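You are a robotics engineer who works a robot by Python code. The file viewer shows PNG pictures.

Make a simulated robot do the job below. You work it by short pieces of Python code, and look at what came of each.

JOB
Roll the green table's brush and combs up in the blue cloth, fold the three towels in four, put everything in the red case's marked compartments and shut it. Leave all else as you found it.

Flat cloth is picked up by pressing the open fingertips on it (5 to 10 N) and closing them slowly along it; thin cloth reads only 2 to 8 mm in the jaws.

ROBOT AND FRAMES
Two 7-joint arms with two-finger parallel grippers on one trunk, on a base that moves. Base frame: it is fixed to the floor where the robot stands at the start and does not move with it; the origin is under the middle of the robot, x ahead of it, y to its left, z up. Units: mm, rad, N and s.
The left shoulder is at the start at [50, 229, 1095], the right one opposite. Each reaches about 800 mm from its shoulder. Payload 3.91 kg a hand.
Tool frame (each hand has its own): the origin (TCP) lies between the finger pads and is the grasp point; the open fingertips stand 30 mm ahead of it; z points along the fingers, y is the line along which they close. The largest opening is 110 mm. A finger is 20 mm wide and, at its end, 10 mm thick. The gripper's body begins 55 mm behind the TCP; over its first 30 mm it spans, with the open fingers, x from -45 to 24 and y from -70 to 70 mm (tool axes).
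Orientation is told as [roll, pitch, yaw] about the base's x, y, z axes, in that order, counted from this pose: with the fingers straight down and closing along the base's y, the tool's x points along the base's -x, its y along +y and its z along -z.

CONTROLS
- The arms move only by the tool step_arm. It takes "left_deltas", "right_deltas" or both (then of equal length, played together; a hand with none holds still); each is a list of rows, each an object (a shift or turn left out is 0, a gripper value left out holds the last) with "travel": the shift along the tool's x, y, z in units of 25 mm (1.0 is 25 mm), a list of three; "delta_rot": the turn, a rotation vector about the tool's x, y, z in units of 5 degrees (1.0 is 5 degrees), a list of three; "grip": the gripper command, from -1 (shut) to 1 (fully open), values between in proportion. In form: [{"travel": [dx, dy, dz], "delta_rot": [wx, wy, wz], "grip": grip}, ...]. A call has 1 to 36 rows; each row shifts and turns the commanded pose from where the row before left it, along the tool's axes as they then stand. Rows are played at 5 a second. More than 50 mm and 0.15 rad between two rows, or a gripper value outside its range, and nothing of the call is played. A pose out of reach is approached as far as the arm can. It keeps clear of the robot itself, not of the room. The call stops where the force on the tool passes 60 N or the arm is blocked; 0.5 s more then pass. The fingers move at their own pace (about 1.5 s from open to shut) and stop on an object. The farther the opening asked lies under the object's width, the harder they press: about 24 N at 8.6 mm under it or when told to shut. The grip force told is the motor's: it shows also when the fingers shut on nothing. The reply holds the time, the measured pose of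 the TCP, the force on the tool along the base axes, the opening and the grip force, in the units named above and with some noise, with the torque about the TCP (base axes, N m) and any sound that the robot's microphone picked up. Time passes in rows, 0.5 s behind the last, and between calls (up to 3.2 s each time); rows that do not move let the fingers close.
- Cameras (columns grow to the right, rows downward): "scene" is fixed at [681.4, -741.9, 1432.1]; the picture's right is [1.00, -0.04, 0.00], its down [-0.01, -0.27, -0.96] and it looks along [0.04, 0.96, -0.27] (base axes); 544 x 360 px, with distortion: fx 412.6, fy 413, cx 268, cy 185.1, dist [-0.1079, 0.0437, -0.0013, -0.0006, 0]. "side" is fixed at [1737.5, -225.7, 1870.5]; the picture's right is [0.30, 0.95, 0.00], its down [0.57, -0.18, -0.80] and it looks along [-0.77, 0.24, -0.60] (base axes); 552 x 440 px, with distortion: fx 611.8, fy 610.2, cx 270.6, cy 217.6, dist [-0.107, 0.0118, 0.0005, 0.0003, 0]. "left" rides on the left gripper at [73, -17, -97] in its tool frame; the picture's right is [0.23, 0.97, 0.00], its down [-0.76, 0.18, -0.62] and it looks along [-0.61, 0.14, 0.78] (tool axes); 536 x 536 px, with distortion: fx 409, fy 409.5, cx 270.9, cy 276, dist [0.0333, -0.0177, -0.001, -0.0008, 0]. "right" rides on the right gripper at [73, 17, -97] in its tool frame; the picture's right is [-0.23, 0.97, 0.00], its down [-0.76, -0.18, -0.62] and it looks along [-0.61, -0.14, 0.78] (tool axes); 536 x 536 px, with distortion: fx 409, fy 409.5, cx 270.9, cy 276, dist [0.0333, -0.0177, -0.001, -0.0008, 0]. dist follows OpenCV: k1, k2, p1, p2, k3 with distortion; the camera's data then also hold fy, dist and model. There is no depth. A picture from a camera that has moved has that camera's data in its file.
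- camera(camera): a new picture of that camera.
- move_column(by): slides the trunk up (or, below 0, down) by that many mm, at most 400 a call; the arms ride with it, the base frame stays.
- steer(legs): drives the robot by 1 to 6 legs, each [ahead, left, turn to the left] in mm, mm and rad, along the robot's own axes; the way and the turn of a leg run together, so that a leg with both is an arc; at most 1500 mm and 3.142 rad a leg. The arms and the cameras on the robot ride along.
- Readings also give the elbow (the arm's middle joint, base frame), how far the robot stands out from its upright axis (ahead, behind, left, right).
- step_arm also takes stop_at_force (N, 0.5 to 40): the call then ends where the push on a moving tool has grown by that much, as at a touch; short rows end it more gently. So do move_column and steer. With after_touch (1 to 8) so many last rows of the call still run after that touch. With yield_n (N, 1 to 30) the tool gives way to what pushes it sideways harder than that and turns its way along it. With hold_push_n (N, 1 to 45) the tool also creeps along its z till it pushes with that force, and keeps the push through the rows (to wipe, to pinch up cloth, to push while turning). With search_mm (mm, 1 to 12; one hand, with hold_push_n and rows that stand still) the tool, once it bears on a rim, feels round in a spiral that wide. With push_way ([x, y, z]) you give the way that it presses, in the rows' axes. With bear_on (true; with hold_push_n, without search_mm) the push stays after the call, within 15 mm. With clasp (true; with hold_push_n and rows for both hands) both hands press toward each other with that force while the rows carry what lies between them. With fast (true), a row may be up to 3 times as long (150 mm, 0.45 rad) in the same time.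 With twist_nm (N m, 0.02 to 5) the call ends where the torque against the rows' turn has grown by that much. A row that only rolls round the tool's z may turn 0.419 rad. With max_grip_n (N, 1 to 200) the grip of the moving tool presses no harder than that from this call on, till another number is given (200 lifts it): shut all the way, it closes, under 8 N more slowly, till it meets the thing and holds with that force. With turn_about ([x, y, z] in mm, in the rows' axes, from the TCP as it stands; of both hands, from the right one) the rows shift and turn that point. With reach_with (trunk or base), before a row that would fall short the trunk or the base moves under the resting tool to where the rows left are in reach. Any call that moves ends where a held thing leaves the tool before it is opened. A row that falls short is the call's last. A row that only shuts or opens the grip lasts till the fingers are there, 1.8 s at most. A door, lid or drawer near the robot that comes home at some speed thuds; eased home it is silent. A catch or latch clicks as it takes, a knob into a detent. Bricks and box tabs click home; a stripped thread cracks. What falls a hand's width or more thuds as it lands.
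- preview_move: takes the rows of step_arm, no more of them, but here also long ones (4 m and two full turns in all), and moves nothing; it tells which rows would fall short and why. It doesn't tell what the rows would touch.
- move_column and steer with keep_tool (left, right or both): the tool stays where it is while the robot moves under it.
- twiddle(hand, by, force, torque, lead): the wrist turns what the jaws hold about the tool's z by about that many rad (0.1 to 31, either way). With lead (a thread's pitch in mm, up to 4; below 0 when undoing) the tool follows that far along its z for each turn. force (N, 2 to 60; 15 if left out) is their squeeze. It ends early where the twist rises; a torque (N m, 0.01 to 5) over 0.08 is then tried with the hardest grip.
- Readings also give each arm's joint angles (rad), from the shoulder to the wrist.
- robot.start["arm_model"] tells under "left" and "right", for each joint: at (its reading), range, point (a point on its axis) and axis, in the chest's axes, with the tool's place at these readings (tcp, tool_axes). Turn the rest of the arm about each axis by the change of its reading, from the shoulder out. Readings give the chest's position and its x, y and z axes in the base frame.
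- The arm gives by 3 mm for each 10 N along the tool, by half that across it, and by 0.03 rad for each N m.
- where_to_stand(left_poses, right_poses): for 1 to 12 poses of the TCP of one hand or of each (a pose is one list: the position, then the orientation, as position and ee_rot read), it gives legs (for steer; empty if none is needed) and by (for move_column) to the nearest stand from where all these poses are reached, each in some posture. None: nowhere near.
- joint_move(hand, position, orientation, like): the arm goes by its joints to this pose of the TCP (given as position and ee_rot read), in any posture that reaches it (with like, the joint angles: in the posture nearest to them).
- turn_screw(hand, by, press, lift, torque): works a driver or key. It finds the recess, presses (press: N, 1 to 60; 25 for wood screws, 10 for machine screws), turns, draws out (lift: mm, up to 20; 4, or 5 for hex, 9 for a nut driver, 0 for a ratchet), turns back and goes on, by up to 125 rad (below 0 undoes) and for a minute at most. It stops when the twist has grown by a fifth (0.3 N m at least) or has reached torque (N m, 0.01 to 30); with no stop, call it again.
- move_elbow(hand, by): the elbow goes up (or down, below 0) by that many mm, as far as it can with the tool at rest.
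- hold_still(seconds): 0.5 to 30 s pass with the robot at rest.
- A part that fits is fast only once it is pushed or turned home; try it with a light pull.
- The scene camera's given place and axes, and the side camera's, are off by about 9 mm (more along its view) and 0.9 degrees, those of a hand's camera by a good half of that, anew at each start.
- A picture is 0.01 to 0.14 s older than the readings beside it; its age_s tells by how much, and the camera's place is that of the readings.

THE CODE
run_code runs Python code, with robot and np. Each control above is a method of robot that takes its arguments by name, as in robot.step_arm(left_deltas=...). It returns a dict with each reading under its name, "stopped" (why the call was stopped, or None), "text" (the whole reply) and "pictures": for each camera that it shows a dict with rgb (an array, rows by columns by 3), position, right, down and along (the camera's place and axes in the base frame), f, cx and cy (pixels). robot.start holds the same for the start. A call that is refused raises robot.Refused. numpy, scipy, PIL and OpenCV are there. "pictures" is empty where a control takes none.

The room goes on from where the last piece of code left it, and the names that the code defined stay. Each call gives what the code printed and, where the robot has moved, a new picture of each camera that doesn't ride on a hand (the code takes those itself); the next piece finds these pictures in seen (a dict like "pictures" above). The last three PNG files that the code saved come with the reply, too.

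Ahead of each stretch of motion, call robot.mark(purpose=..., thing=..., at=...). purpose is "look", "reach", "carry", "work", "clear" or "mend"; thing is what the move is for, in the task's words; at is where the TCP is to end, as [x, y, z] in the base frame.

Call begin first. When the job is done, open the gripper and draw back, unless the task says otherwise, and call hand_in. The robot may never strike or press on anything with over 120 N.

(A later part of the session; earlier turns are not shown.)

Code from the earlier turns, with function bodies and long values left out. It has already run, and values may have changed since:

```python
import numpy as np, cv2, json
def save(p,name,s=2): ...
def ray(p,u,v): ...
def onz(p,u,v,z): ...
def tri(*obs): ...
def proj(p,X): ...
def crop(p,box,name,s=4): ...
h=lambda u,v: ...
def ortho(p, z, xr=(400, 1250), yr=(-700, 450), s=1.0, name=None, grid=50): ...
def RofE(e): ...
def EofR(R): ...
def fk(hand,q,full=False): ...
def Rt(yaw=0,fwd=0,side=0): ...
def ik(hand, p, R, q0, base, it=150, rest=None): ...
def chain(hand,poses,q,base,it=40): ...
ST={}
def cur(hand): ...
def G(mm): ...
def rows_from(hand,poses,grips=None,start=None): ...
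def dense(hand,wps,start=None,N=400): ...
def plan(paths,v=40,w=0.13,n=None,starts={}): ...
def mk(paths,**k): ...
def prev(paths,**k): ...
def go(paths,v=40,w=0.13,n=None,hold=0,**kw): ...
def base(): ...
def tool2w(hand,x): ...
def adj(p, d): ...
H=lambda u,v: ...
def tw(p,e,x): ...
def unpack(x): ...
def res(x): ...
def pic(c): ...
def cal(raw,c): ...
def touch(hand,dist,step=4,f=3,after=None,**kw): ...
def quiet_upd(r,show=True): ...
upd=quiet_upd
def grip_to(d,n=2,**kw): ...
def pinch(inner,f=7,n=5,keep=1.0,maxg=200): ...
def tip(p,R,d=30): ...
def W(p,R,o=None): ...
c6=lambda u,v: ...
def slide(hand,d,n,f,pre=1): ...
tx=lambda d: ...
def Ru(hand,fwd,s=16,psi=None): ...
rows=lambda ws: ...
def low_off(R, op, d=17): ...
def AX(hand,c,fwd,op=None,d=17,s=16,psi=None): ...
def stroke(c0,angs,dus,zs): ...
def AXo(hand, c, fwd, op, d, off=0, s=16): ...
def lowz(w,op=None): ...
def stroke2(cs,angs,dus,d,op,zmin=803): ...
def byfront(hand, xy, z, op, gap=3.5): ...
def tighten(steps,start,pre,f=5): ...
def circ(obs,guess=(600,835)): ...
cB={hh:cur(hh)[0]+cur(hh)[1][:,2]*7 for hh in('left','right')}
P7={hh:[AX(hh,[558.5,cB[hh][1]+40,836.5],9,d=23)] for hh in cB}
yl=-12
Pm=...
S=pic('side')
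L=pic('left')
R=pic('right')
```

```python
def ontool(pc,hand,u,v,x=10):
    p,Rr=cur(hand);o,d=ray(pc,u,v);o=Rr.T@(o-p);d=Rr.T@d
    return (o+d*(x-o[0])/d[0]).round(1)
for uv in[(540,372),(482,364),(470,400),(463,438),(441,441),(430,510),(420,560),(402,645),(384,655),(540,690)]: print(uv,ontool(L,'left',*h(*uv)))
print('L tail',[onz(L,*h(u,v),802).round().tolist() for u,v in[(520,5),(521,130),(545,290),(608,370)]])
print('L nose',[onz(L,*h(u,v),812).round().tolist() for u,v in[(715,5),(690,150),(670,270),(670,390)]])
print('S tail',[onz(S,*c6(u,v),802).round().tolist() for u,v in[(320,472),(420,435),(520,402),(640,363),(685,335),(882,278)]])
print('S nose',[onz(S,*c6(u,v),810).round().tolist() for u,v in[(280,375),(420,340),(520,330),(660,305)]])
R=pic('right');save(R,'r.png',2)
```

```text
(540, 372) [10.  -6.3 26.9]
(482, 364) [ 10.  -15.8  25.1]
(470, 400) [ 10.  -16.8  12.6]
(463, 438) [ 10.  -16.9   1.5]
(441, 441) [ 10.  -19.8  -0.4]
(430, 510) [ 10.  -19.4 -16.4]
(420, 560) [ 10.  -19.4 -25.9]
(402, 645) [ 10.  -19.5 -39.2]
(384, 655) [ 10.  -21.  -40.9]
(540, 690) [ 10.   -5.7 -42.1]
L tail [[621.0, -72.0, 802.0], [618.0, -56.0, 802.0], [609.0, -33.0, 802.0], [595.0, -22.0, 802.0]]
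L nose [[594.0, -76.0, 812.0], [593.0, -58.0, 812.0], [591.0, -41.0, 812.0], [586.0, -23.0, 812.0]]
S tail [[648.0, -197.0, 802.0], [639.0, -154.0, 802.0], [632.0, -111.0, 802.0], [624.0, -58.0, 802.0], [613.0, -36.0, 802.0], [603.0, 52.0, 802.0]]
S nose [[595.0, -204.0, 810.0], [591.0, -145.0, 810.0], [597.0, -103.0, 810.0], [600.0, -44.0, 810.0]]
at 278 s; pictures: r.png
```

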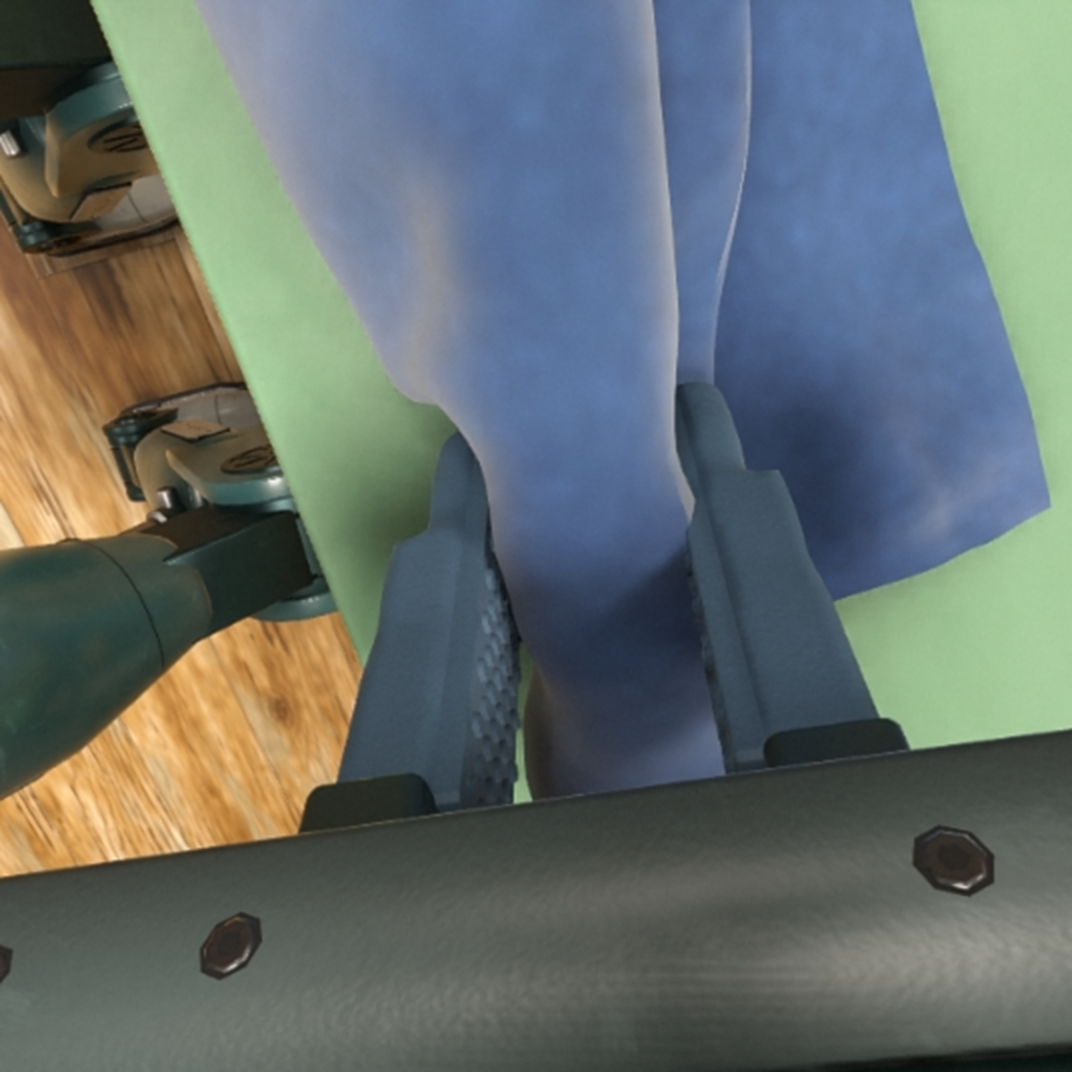

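```python
PSI=0;U=np.array([1.,0,0])
def byfront(hand,xy,z,op,gap=3.5,s=0):
    a=-np.degrees(np.arcsin(gap/(op+20)));R=Ru(hand,a,s);n=R[:,1]*np.sign(R[:,1]@U)
    return (np.r_[xy,z]-n*(op/2+10)-R[:,2]*30,R,op)
F0={'left':np.array([614.5,-66])}
tr=cur('right')[0]+cur('right')[1][:,2]*30;print(tr)
Pm={'right':[W(tr+[0,0,-4],Ru('right',6),None),W(tr+[0,0,-3],Ru('right',5),62),W(tr+[0,-12,55],Ru('right',3),62),W((580,-250,905),Ru('right',0),62),W((600,-300,915),Ru('right',0),62)],
    'left':[W((602,-12,808),Ru('left',1),None),W((604,-12,820),Ru('left',0),4),W((612,-14,834),Ru('left',-2),4),W((610,-45,836),Ru('left',-6,6),4),byfront('left',F0['left'],820,4)]}
robot.mark(purpose='mend',thing='blue cloth: tighten the slack roll',at=Pm['left'][-1][0].round().tolist())
a=plan(Pm,v=16)
go({'right':Pm['right'][:2],'left':Pm['left'][:2]},n=4,max_grip_n=200)
go({'right':Pm['right'][2:],'left':Pm['left'][2:]},v=22)
S=pic('side'); L=pic('left')
crop(S,(100,230,260,380),'s6.png',6); save(L,'l.png',2)
```

```text
[ 562.15735131 -158.74194949  814.46408629]
t 278.8 stopped: None base [232.8, -116.3, -0.004] chest z 1095.4
  left [604.0, -3.6, 848.2] [ 0.1 16.2 90. ] F [0.5, -0.5, -0.9] open 4.5 grip 0.0 q [ 1.53  0.84 -1.75  2.12 -1.62  1.13 -0.3 ]
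  right [559.5, -167.1, 840.4] [  5.2  15.9 -88.6] F [-0.3, -0.4, -0.1] open 62.4 grip 0.0 q [ 1.87  0.5  -2.16  2.24 -1.78  0.8   0.18]
  miss right [-0.1 -0.1  0.2]
  miss left [ 0.   0.1 -0.6]
t 281.6 stopped: None base [232.8, -116.3, -0.004] chest z 1095.2
  left [605.8, -66.5, 851.9] [ 8.3 -0.1 90. ] F [-0.1, -0.6, -0.5] open 4.5 grip 0.0 q [ 1.61  0.43 -1.79  1.86 -1.45  1.39 -0.17]
  right [600.6, -308.2, 944.2] [ -0.2  16.  -90.1] F [-0.4, -0.2, -0.1] open 62.4 grip 0.1 q [ 2.1   1.04 -2.07  2.16 -1.22  1.16 -0.58]
  miss right [0.6 0.1 0.4]
  miss left [-1.2 -0.5  0.5]
at 282 s; pictures: scene, side, s6.png, l.png
```

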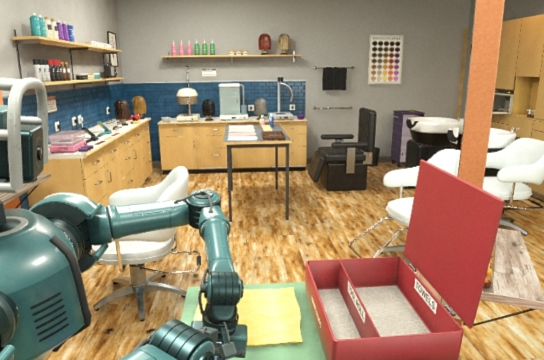

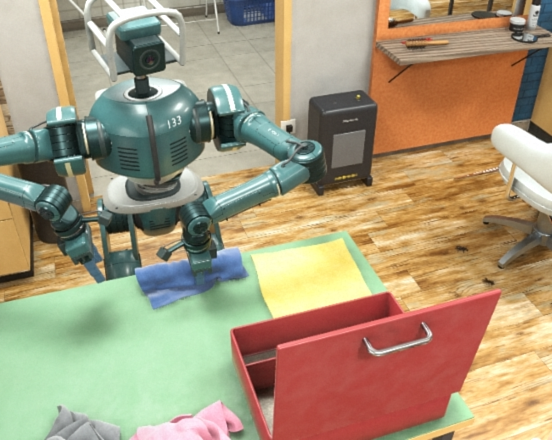

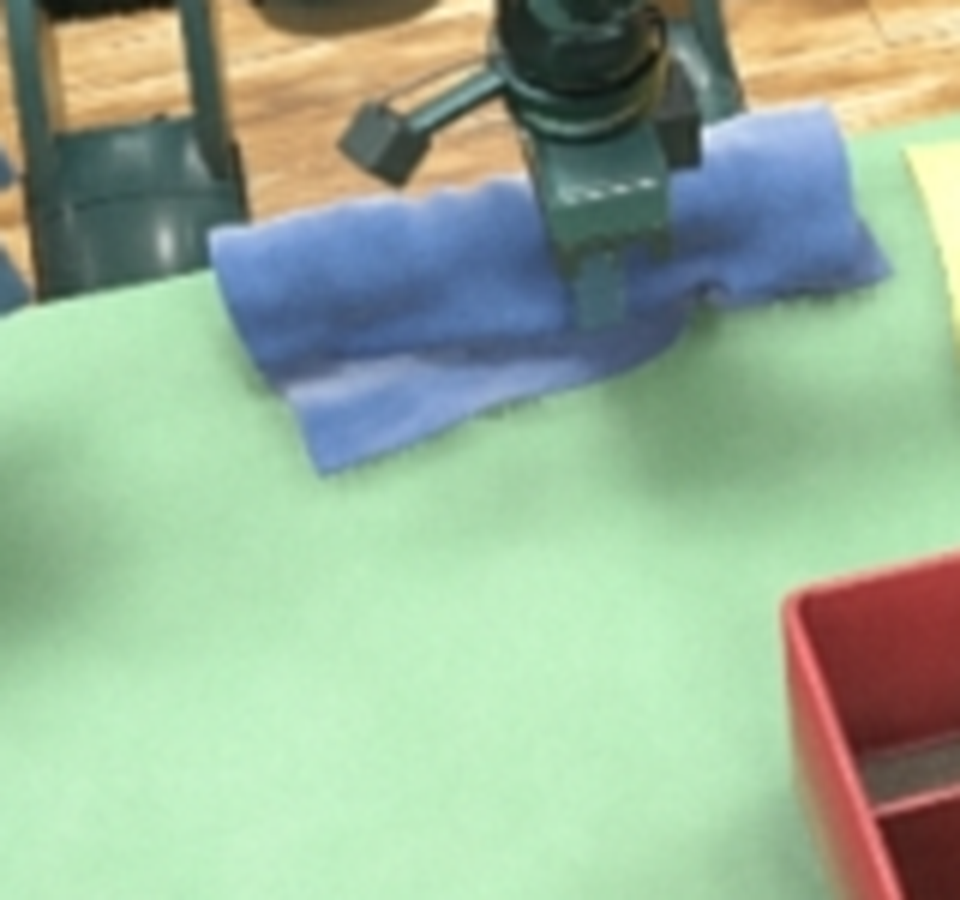

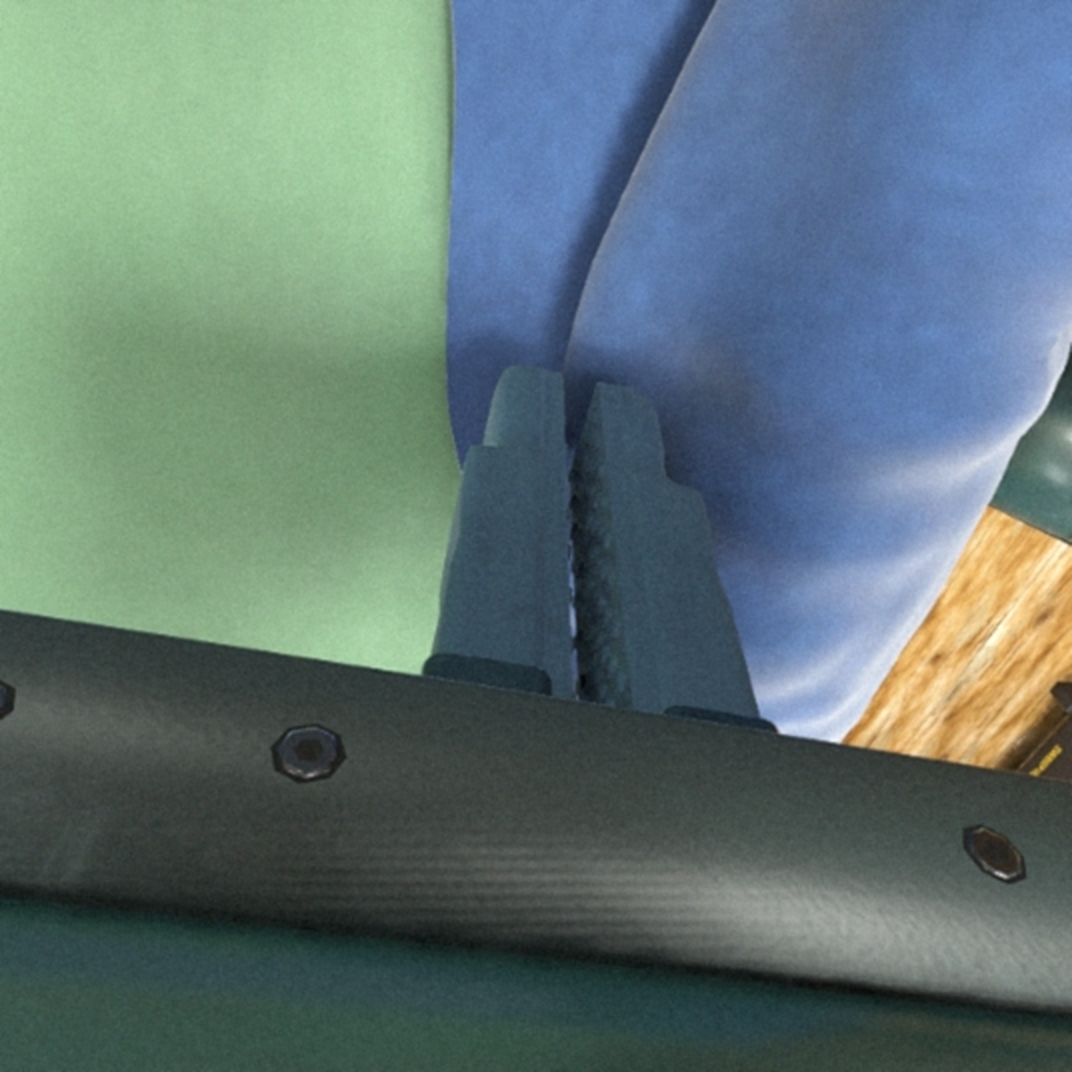

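```python
print('L tail',[onz(L,*h(u,v),802).round().tolist() for u,v in[(451,5),(453,130),(448,290),(449,400),(462,465)]])
print('L nose',[onz(L,*h(u,v),812).round().tolist() for u,v in[(715,5),(655,125),(600,245),(570,350)]])
print('S rear',[onz(S,*c6(u,v),842).round().tolist() for u,v in[(212,230),(370,198),(520,175),(700,128),(825,105)]])
print('L rear',[onz(L,*h(u,v),842).round().tolist() for u,v in[(1068,345),(990,505),(845,740)]])
```

```text
L tail [[629.0, -119.0, 802.0], [626.0, -103.0, 802.0], [623.0, -78.0, 802.0], [619.0, -56.0, 802.0], [614.0, -42.0, 802.0]]
L nose [[594.0, -128.0, 812.0], [597.0, -112.0, 812.0], [601.0, -94.0, 812.0], [601.0, -75.0, 812.0]]
S rear [[533.0, -220.0, 842.0], [532.0, -153.0, 842.0], [536.0, -89.0, 842.0], [529.0, -8.0, 842.0], [530.0, 48.0, 842.0]]
L rear [[536.0, -101.0, 842.0], [530.0, -73.0, 842.0], [525.0, -8.0, 842.0]]
at 282 s; pictures: none, as the robot has not moved
```

```python
F0={'left':np.array([617.,-70])}
go({'left':[byfront('left',F0['left']+[9,0],816,4),byfront('left',F0['left'],804.5,4)]},n=4)
steps=[(2,4),(6,4),(10,4),(15,13),(19,13)]+[(19+5*k,13+5*k) for k in range(1,8)]
tighten(steps,(0,4),4)
S=pic('side'); L=pic('left')
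crop(S,(100,230,260,380),'s6.png',6); save(L,'l.png',2)
```

```text
t 282.6 stopped: None base [232.8, -116.3, -0.004] chest z 1095.2
  left [610.5, -69.3, 836.0] [ 8.3  0.3 90.1] F [0.2, -0.8, -0.4] open 4.5 grip 0.0 q [ 1.57  0.42 -1.8   1.83 -1.48  1.37 -0.18]
  right [600.6, -308.1, 944.2] [ -0.1  16.  -90. ] F [-0.4, -0.3, 0.0] open 62.4 grip 0.1 q [ 2.1   1.04 -2.07  2.16 -1.22  1.16 -0.58]
  miss left [1.  0.7 0.1]
t 286.4 stopped: None base [232.8, -116.3, -0.004] chest z 1095.3
  left [637.8, -70.1, 831.5] [ 2.8  0.3 89.8] F [-2.3, -0.5, 5.7] open 47.0 grip 0.1 q [ 1.58  0.4  -1.81  1.78 -1.57  1.34 -0.2 ]
  right [600.2, -308.0, 944.4] [ -0.1  16.  -90. ] F [-0.2, -0.4, 0.0] open 62.4 grip 0.0 q [ 2.1   1.04 -2.07  2.16 -1.22  1.16 -0.58]
at 286 s; pictures: scene, side, s6.png, l.png
```

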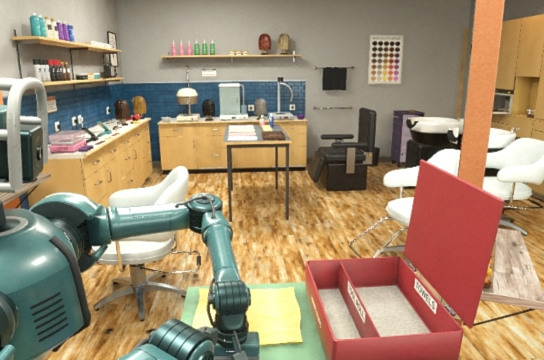

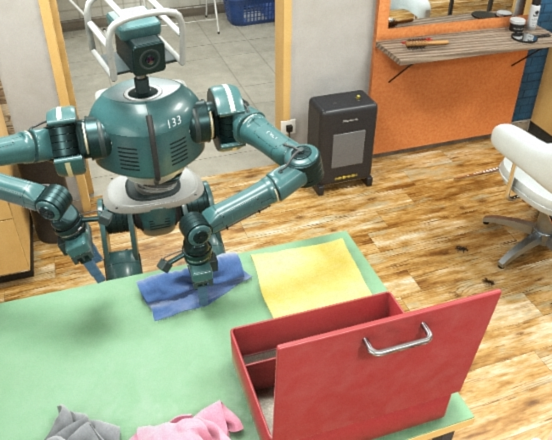

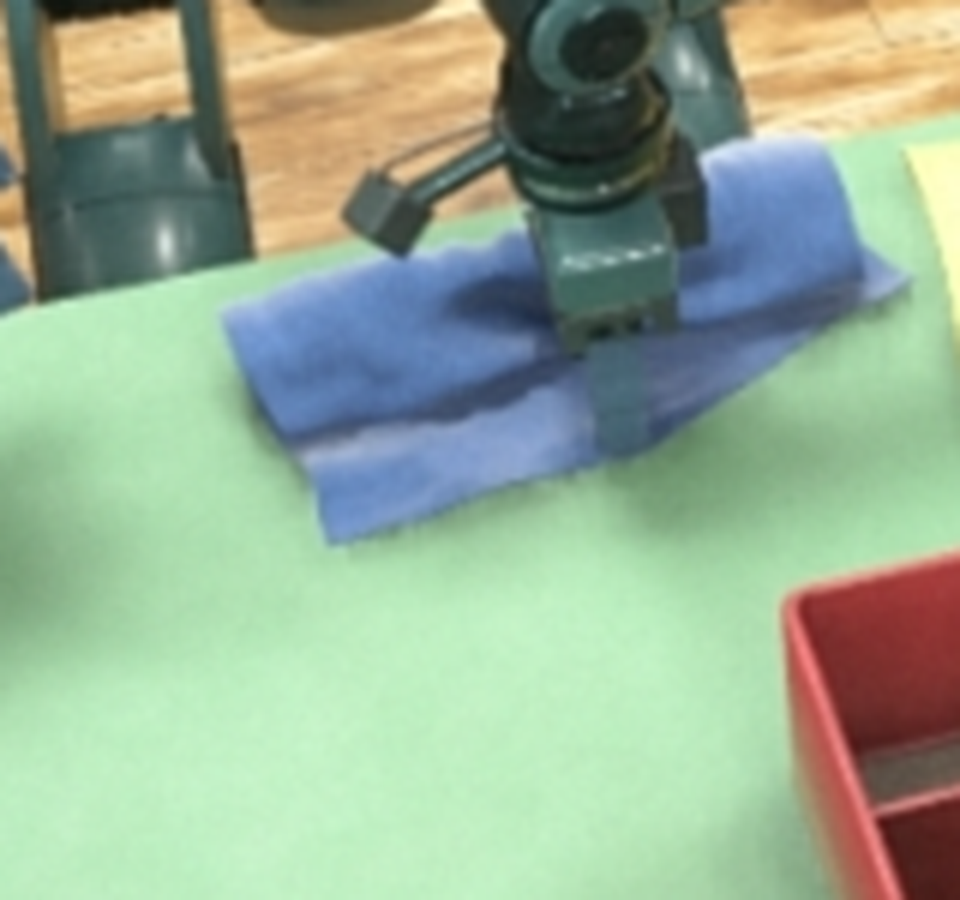

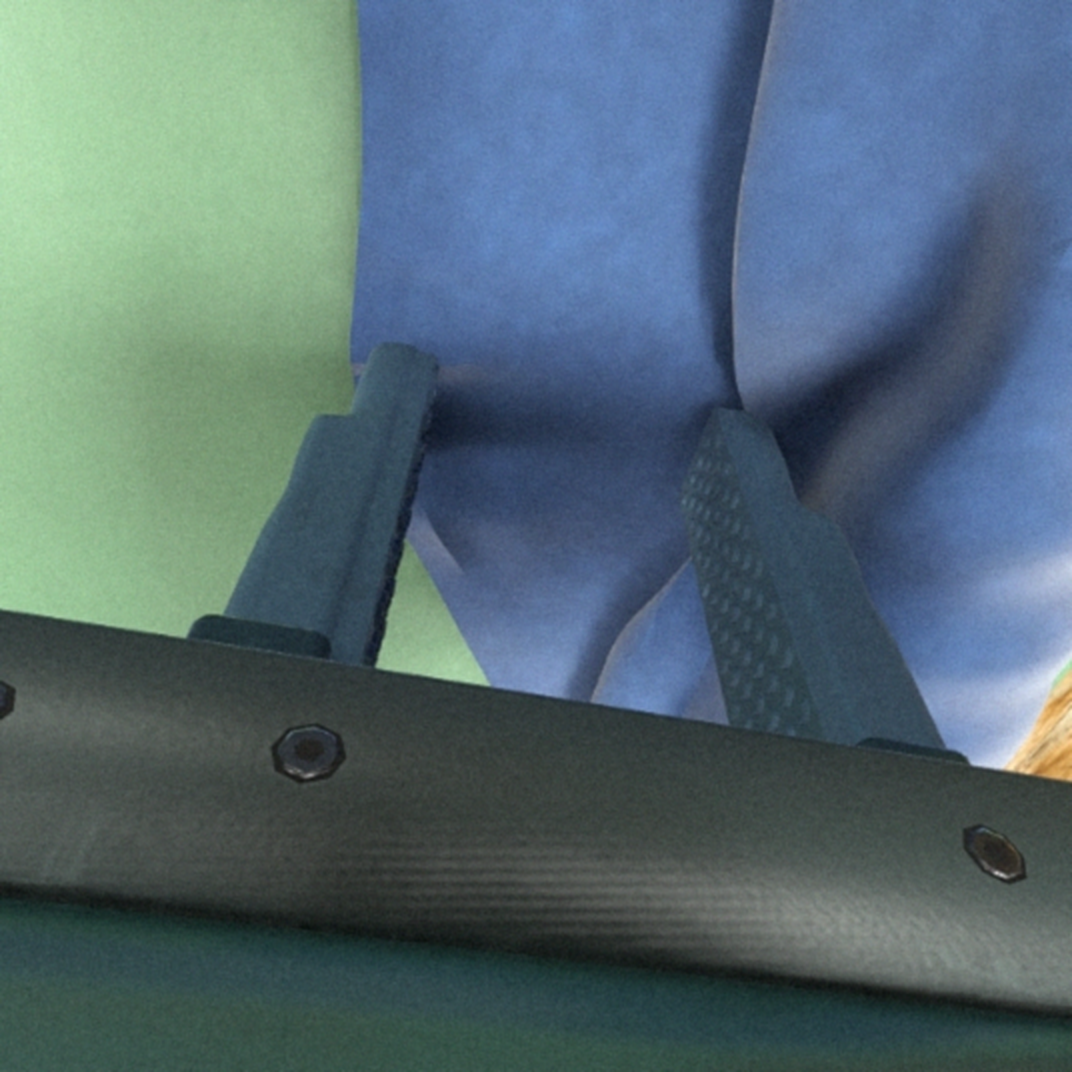

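```python
print('L tail',[onz(L,*h(u,v),802).round().tolist() for u,v in[(358,5),(352,350),(410,545),(450,615),(488,682)]])
print('L nose',[onz(L,*h(u,v),812).round().tolist() for u,v in[(773,5),(735,280),(685,565),(625,625),(592,698)]])
print('S tail',[onz(S,*c6(u,v),802).round().tolist() for u,v in[(330,546),(470,500),(650,452),(720,400),(790,350),(850,315),(912,280)]])
print('S nose',[onz(S,*c6(u,v),810).round().tolist() for u,v in[(290,435),(420,400),(530,360),(700,325),(780,305),(860,282)]])
print('S rear',[onz(S,*c6(u,v),842).round().tolist() for u,v in[(225,315),(340,272),(470,245),(720,148),(815,138)]])
```

```text
L tail [[676.0, -123.0, 802.0], [673.0, -76.0, 802.0], [659.0, -39.0, 802.0], [649.0, -22.0, 802.0], [637.0, -3.0, 802.0]]
L nose [[627.0, -135.0, 812.0], [620.0, -103.0, 812.0], [609.0, -51.0, 812.0], [616.0, -35.0, 812.0], [617.0, -13.0, 812.0]]
S tail [[690.0, -199.0, 802.0], [681.0, -141.0, 802.0], [676.0, -66.0, 802.0], [655.0, -31.0, 802.0], [635.0, 4.0, 802.0], [621.0, 33.0, 802.0], [608.0, 64.0, 802.0]]
S nose [[631.0, -206.0, 810.0], [627.0, -151.0, 810.0], [617.0, -103.0, 810.0], [617.0, -30.0, 810.0], [615.0, 5.0, 810.0], [611.0, 41.0, 810.0]]
S rear [[587.0, -222.0, 842.0], [575.0, -172.0, 842.0], [574.0, -117.0, 842.0], [545.0, -3.0, 842.0], [550.0, 38.0, 842.0]]
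at 286 s; pictures: none, as the robot has not moved
```

```python
F0={'left':np.array([633.,-2])}
go({'left':[byfront('left',[674,-68],816,30),byfront('left',[662,-40],826,4),byfront('left',F0['left']+[10,0],820,4),byfront('left',F0['left'],806,4)]},n=8)
L=pic('left');save(L,'l0.png',2)
steps=[(2,4),(7,13),(11,13)]+[(11+5*k,13+5*k) for k in range(1,8)]
tighten(steps,(0,4),4)
S=pic('side'); L=pic('left')
crop(S,(100,230,260,380),'s6.png',6); save(L,'l.png',2)
```

```text
t 288.4 stopped: None base [232.8, -116.3, -0.004] chest z 1095.2
  left [626.6, -0.8, 834.9] [ 8.5  0.  90.2] F [0.0, -0.7, -0.7] open 3.9 grip 0.1 q [ 1.57  0.61 -1.8   1.87 -1.49  1.39 -0.33]
  right [600.6, -308.1, 944.2] [ -0.1  16.  -90.1] F [-0.2, -0.4, -0.1] open 62.4 grip 0.0 q [ 2.1   1.04 -2.07  2.16 -1.22  1.16 -0.58]
  miss left [ 1.1  1.2 -2.5]
t 291.7 stopped: None base [232.8, -116.3, -0.004] chest z 1095.2
  left [646.1, -1.5, 831.6] [ 2.9  0.2 90.2] F [-2.0, 0.0, 3.8] open 47.9 grip 0.1 q [ 1.57  0.61 -1.81  1.86 -1.59  1.35 -0.32]
  right [600.3, -308.1, 944.3] [ -0.1  16.  -90. ] F [-0.2, -0.3, 0.0] open 62.4 grip 0.0 q [ 2.1   1.04 -2.07  2.16 -1.22  1.16 -0.58]
at 292 s; pictures: scene, side, l0.png, s6.png, l.png
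```

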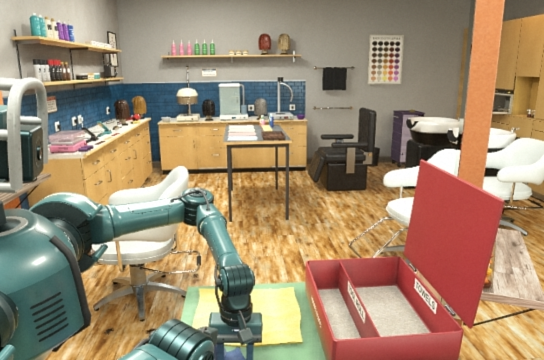

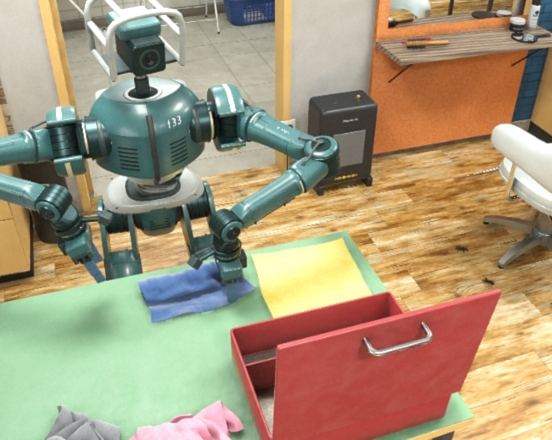

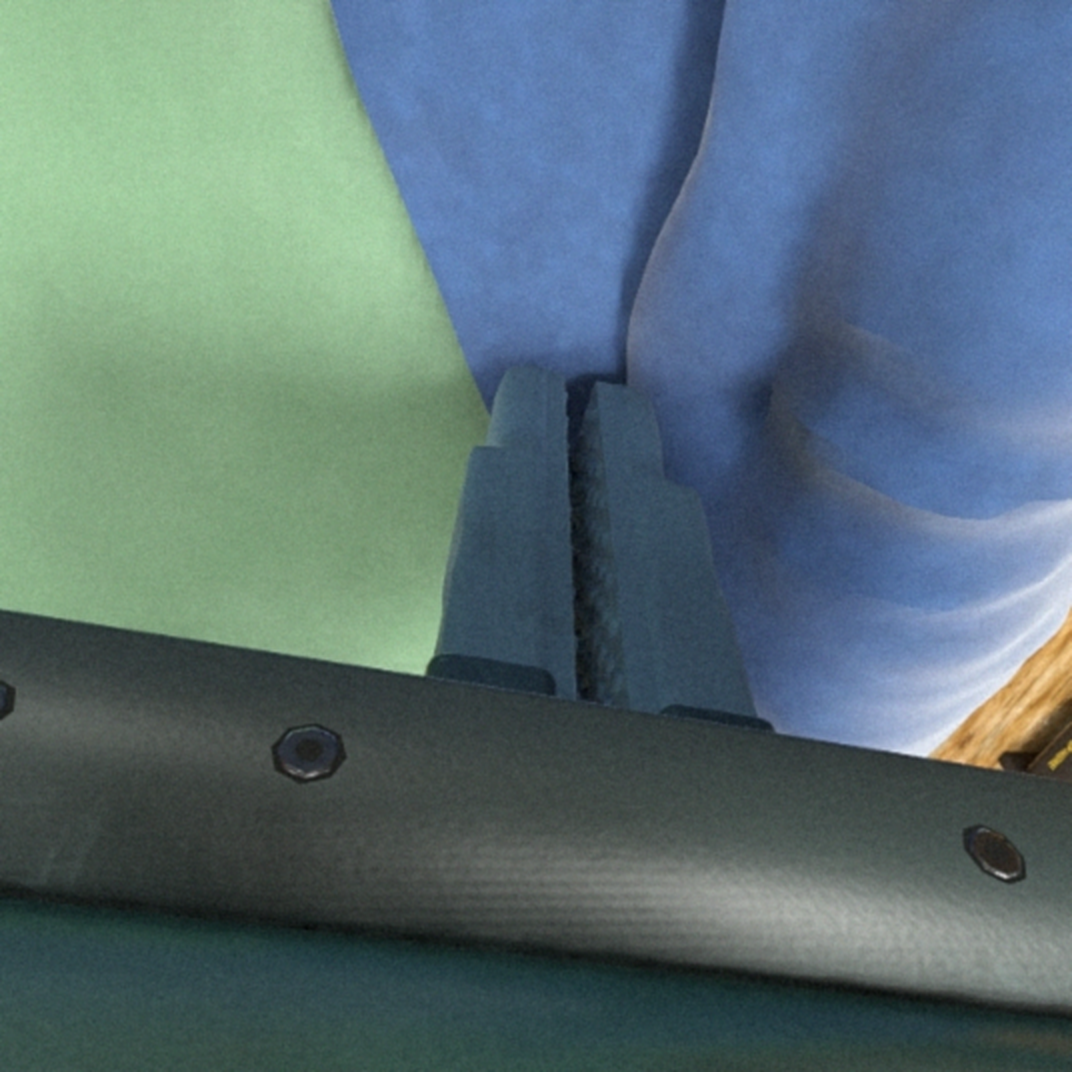

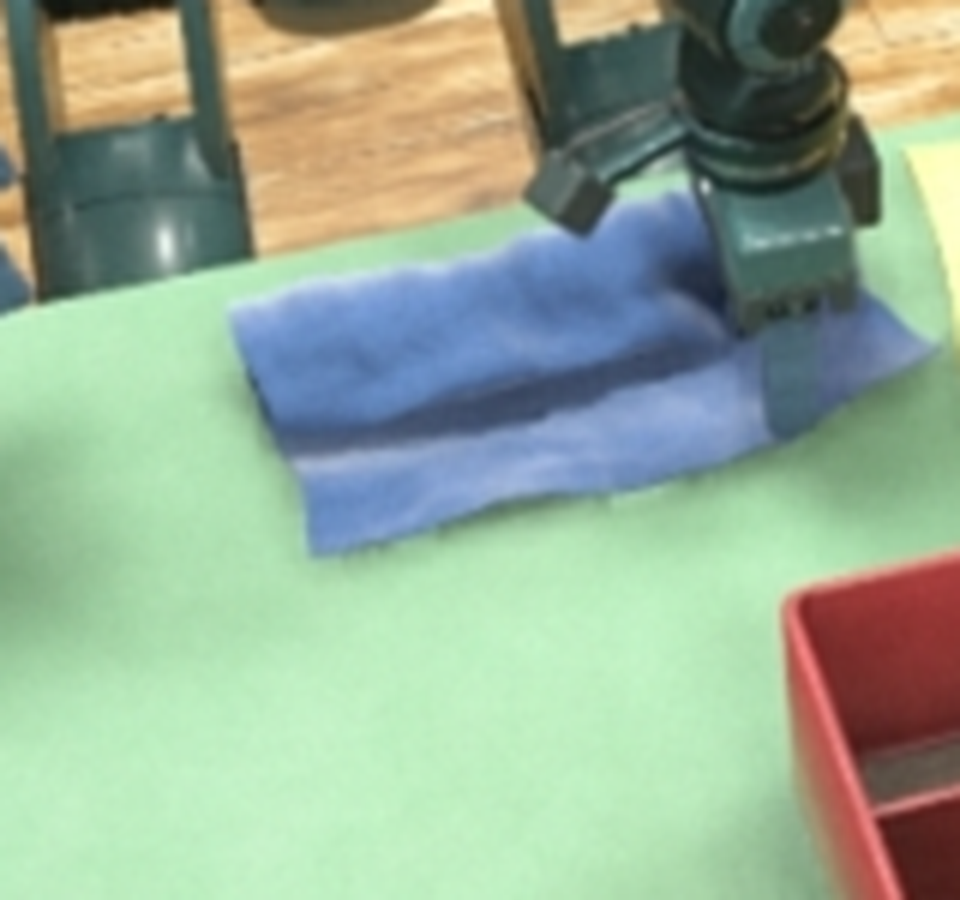

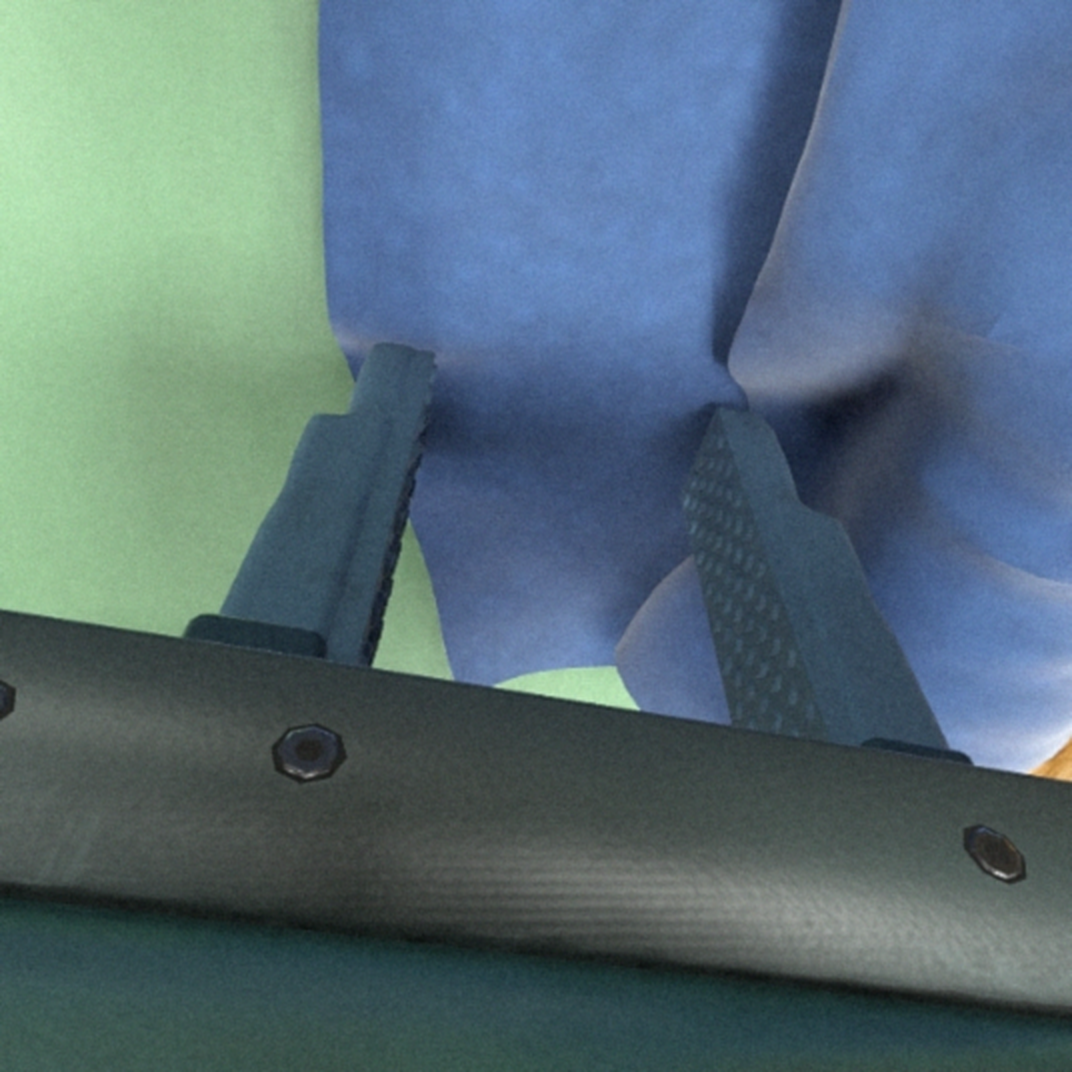

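```python
print('S tail',[onz(S,*c6(u,v),802).round().tolist() for u,v in[(313,556),(470,515),(650,485),(790,437),(938,348)]])
print('S rear',[onz(S,*c6(u,v),846).round().tolist() for u,v in[(232,308),(330,272),(440,264),(530,233),(640,200)]])
print('S nose',[onz(S,*c6(u,v),812).round().tolist() for u,v in[(285,428),(400,412),(540,375),(700,342)]])
def palm(C,r,zt,a,y,gap=0,op=110):
    # lower finger's outer face touches a roll (centre C=(x,z), radius r) at tool z = zt
    R=Ru('left',a,0);n=R[:,1]*np.sign(-R[2,1])
    off=np.interp(zt,[-85,-42,-38,-3,5,30],[70,70,68.3,68.3,65,65])
    Q=np.array([C[0],y,C[1]])-n*(r+gap)
    return (Q-n*off-R[:,2]*zt,R,op)
for a in(-62,-66,-70,-74):
    q=np.array(ST['left_joint angles']);out=[]
    for w in [(cur('left')[0]+[0,-20,60],Ru('left',-30,0))]+[palm((585+s,826),25,-62+s,a,-45) for s in(0,30,60,88)]:
        q,e,ea,el=ik('left',w[0],w[1],q,base());out.append((round(e,1),round(ea,1),round(q[5],2),round(q[3],2)))
    print(a,out[1:],w[0].round())
```

```text
S tail [[693.0, -206.0, 802.0], [690.0, -142.0, 802.0], [694.0, -70.0, 802.0], [685.0, -9.0, 802.0], [652.0, 63.0, 802.0]]
S rear [[588.0, -219.0, 846.0], [578.0, -177.0, 846.0], [587.0, -132.0, 846.0], [579.0, -92.0, 846.0], [572.0, -44.0, 846.0]]
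S nose [[629.0, -207.0, 812.0], [633.0, -160.0, 812.0], [629.0, -101.0, 812.0], [629.0, -33.0, 812.0]]
-62 [(np.float64(0.0), np.float64(0.0), np.float64(1.64), np.float64(1.75)), (np.float64(0.0), np.float64(0.0), np.float64(1.76), np.float64(1.52)), (np.float64(0.0), np.float64(0.0), np.float64(1.91), np.float64(1.24)), (np.float64(11.6), np.float64(3.5), np.float64(2.0), np.float64(0.88))] [654. -45. 918.]
-66 [(np.float64(0.0), np.float64(0.0), np.float64(1.69), np.float64(1.7)), (np.float64(0.0), np.float64(0.0), np.float64(1.82), np.float64(1.46)), (np.float64(0.0), np.float64(0.0), np.float64(1.98), np.float64(1.16)), (np.float64(29.9), np.float64(9.0), np.float64(2.0), np.float64(0.73))] [660. -45. 919.]
-70 [(np.float64(0.0), np.float64(0.0), np.float64(1.73), np.float64(1.65)), (np.float64(0.0), np.float64(0.0), np.float64(1.87), np.float64(1.4)), (np.float64(6.2), np.float64(1.9), np.float64(2.0), np.float64(1.07)), (np.float64(63.5), np.float64(19.3), np.float64(2.0), np.float64(0.48))] [667. -45. 919.]
-74 [(np.float64(0.0), np.float64(0.0), np.float64(1.78), np.float64(1.61)), (np.float64(0.0), np.float64(0.0), np.float64(1.93), np.float64(1.33)), (np.float64(18.7), np.float64(5.7), np.float64(2.0), np.float64(0.98)), (np.float64(77.4), np.float64(28.7), np.float64(2.0), np.float64(0.34))] [673. -45. 920.]
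at 292 s; pictures: none, as the robot has not moved
```

```python
for b in[(299.5,-117,0,1095),(299.5,-117,0,1160),(299.5,-170,0,1130)]:
  for a in(-66,-70,-74):
    q=np.array(ST['left_joint angles']);out=[]
    for w in [(cur('left')[0]+[0,-20,60],Ru('left',-30,0))]+[palm((592+s,827),25,-62+s,a,-45) for s in(0,30,60,88)]:
        q,e,ea,el=ik('left',w[0],w[1],q,b);out.append((float(round(e,1)),float(round(q[5],2)),float(round(q[3],2))))
    print(b,a,out[1:],el.round())
```

```text
(299.5, -117, 0, 1095) -66 [(0.0, 1.57, 1.93), (0.0, 1.69, 1.73), (0.0, 1.82, 1.49), (0.0, 1.96, 1.21)] [ 654.  171. 1093.]
(299.5, -117, 0, 1095) -70 [(0.0, 1.61, 1.89), (0.0, 1.73, 1.67), (0.0, 1.87, 1.42), (4.4, 2.0, 1.12)] [ 657.  157. 1093.]
(299.5, -117, 0, 1095) -74 [(0.0, 1.65, 1.85), (0.0, 1.78, 1.62), (0.0, 1.93, 1.36), (15.9, 2.0, 1.03)] [ 659.  139. 1095.]
(299.5, -117, 0, 1160) -66 [(0.0, 1.57, 1.82), (0.0, 1.67, 1.62), (0.0, 1.79, 1.39), (0.0, 1.94, 1.1)] [ 654.  158. 1116.]
(299.5, -117, 0, 1160) -70 [(0.0, 1.61, 1.77), (0.0, 1.72, 1.56), (0.0, 1.85, 1.31), (1.9, 2.0, 1.0)] [ 655.  143. 1112.]
(299.5, -117, 0, 1160) -74 [(0.0, 1.65, 1.73), (0.0, 1.77, 1.5), (0.0, 1.92, 1.24), (13.7, 2.0, 0.88)] [ 657.  121. 1115.]
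(299.5, -170, 0, 1130) -66 [(0.0, 1.62, 1.95), (0.0, 1.72, 1.75), (0.0, 1.83, 1.52), (0.0, 1.96, 1.24)] [ 646.  151. 1115.]
(299.5, -170, 0, 1130) -70 [(0.0, 1.66, 1.91), (0.0, 1.76, 1.69), (0.0, 1.89, 1.45), (3.4, 2.0, 1.15)] [ 650.  135. 1117.]
(299.5, -170, 0, 1130) -74 [(0.0, 1.7, 1.86), (0.0, 1.81, 1.64), (0.0, 1.95, 1.38), (13.6, 2.0, 1.06)] [ 655.  114. 1121.]
at 292 s; pictures: none, as the robot has not moved
```

```python
C0=(592,827)
pre=palm(C0,25,-62,-72,-45,gap=14)
robot.mark(purpose='reach',thing='blue cloth roll (top, to roll it on)',at=pre[0].round().tolist())
go({'left':[W((649,-2,822),Ru('left',-3,0),44),W((645,-15,880),Ru('left',-12,0),110),W((600,-35,915),Ru('left',-36,0),110)]},v=30)
upd(robot.steer(legs=[[66,0,0]],keep_tool='both'))
r=prev({'left':[palm(C0,25,-55,-60,-45,gap=26),pre]},v=30)
if 'every row is in reach' in r['text']: go({'left':[palm(C0,25,-55,-60,-45,gap=26),pre]},v=30)
S=pic('side'); L=pic('left');C=pic('scene')
crop(S,(100,230,260,380),'s6.png',6); save(L,'l.png',2);crop(C,(150,270,290,360),'c6.png',8)
```

```text
t 293.7 stopped: None base [232.8, -116.3, -0.004] chest z 1095.2
  left [618.5, -35.4, 937.1] [36.  -0.5 89.8] F [0.0, -2.3, -1.0] open 110.0 grip 0.2 q [ 1.61  0.42 -1.65  1.51 -0.97  1.81 -0.43]
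  right [600.6, -308.0, 944.2] [ -0.1  16.  -90. ] F [-0.1, -0.3, 0.0] open 62.4 grip 0.1 q [ 2.1   1.04 -2.07  2.16 -1.22  1.16 -0.58]
  miss left [ 0.9 -0.4 -2.2]
t 295.7 stopped: None base [296.9, -116.7, -0.008] chest z 1094.7
  left [618.5, -35.5, 936.9] [35.9 -0.5 89.8] F [0.1, -2.3, -0.9] open 110.0 grip 0.1 q [ 1.63  0.52 -1.66  1.81 -0.93  1.69 -0.26]
  right [600.9, -308.4, 943.9] [  0.  16. -90.] F [-0.2, -0.5, -0.1] open 62.4 grip 0.1 q [ 2.15  1.18 -2.07  2.41 -1.28  1.19 -0.44]
8 rows: left hand would fall short: row 5 (row 5: the arm would meet the robot's body; short by 4.0 mm and 0.035 rad; another posture of the arm reaches the last pose; with reach_with the robot looks for a place from which the rows are in reach)
at 296 s; pictures: scene, side, s6.png, l.png, c6.png
```

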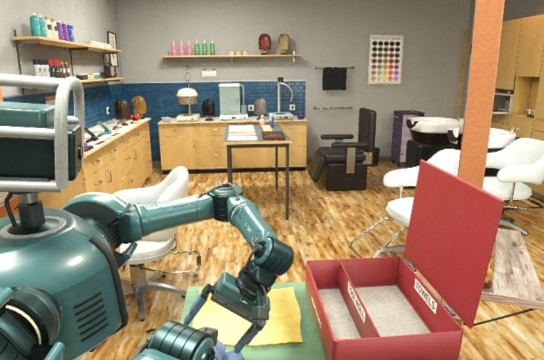

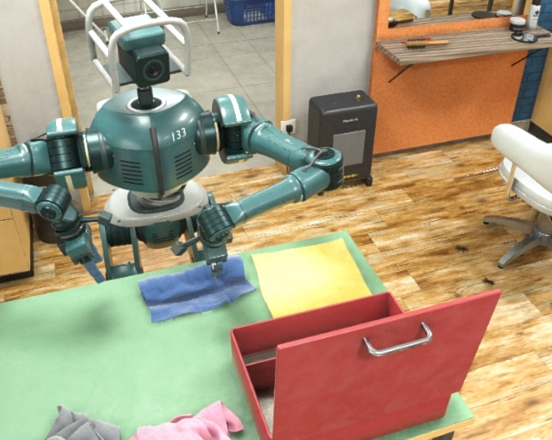

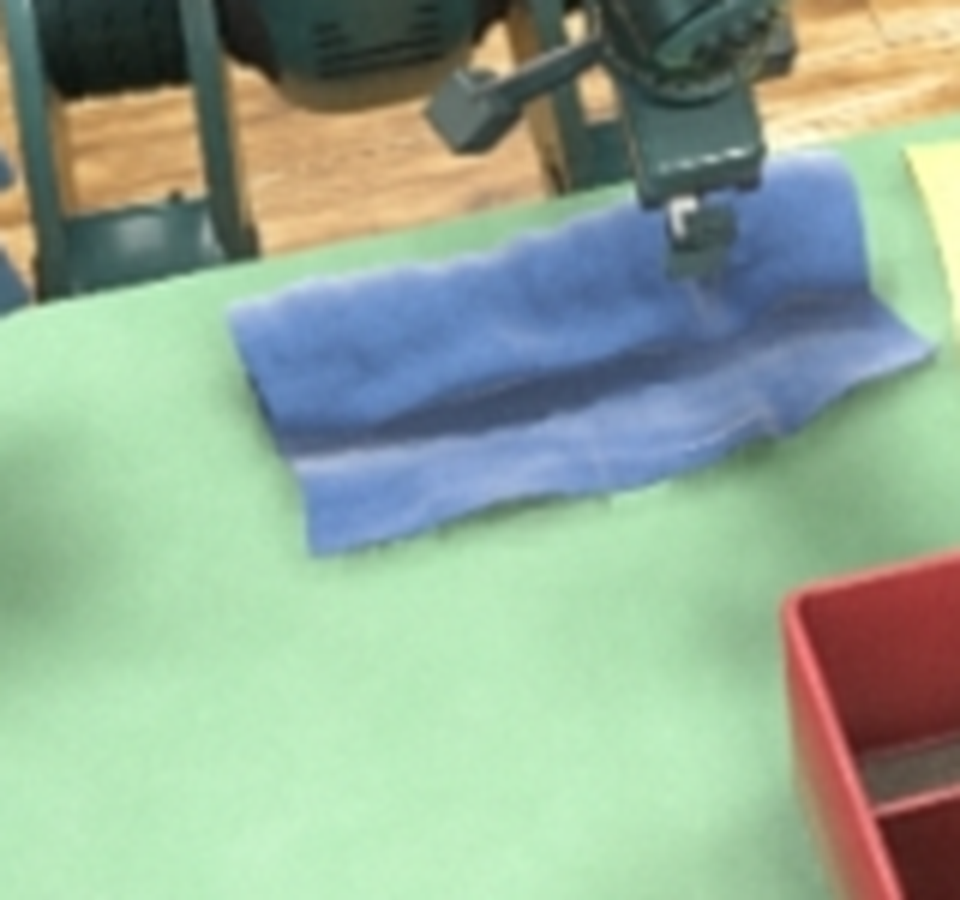

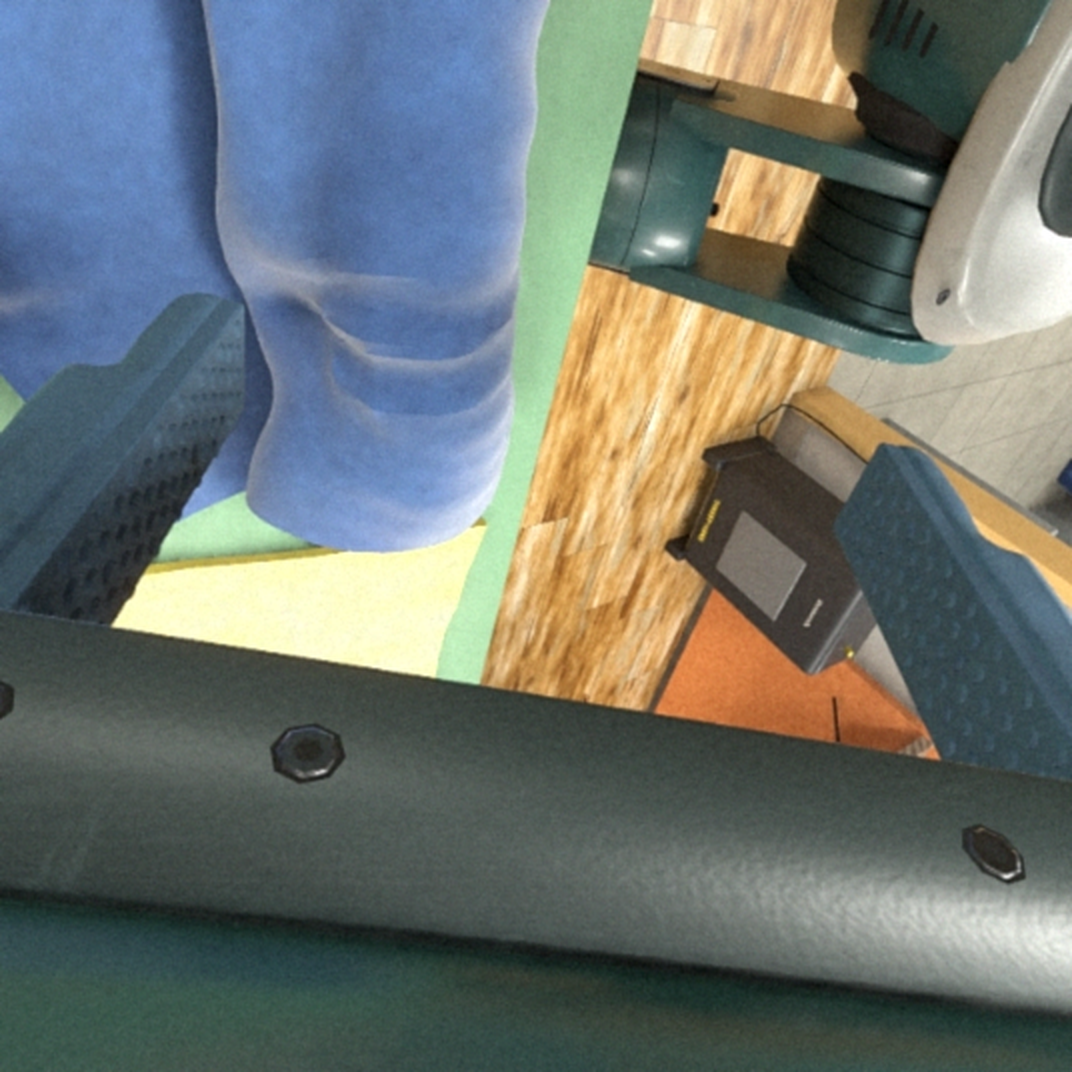

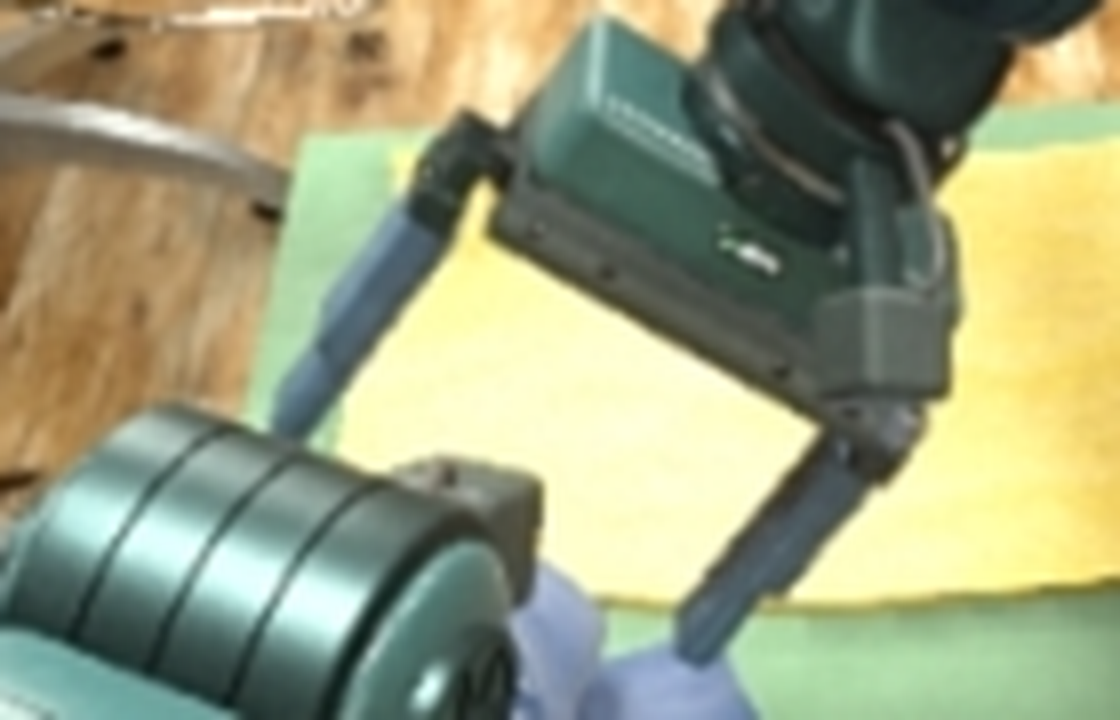

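```python
print(circ([(S,*c6(630,200)),(L,*h(530,120)),(S,*c6(640,345))]), circ([(S,*c6(630,200)),(L,*h(530,120)),(L,*h(215,120))]))
for zt0,yy in[(-54,-42),(-50,-40),(-46,-35)]:
    pre=palm(C0,25,zt0,-72,yy,gap=12)
    prev({'left':[palm(C0,25,zt0+18,-58,yy,gap=22),pre,palm(C0,25,zt0,-72,yy)]+[palm((C0[0]+s,C0[1]),25,zt0+s,a,yy) for s,a in[(30,-72),(55,-70),(28-zt0,-67)]]},v=30)
```

```text
(array([590.4, 822.6,  30.4]), array([0., 0., 0.])) (array([592.7, 820.5,  33.5]), array([-0., -0., -0.]))
13 rows: every row is in reach
13 rows: every row is in reach
12 rows: every row is in reach
at 296 s; pictures: scene, side
```

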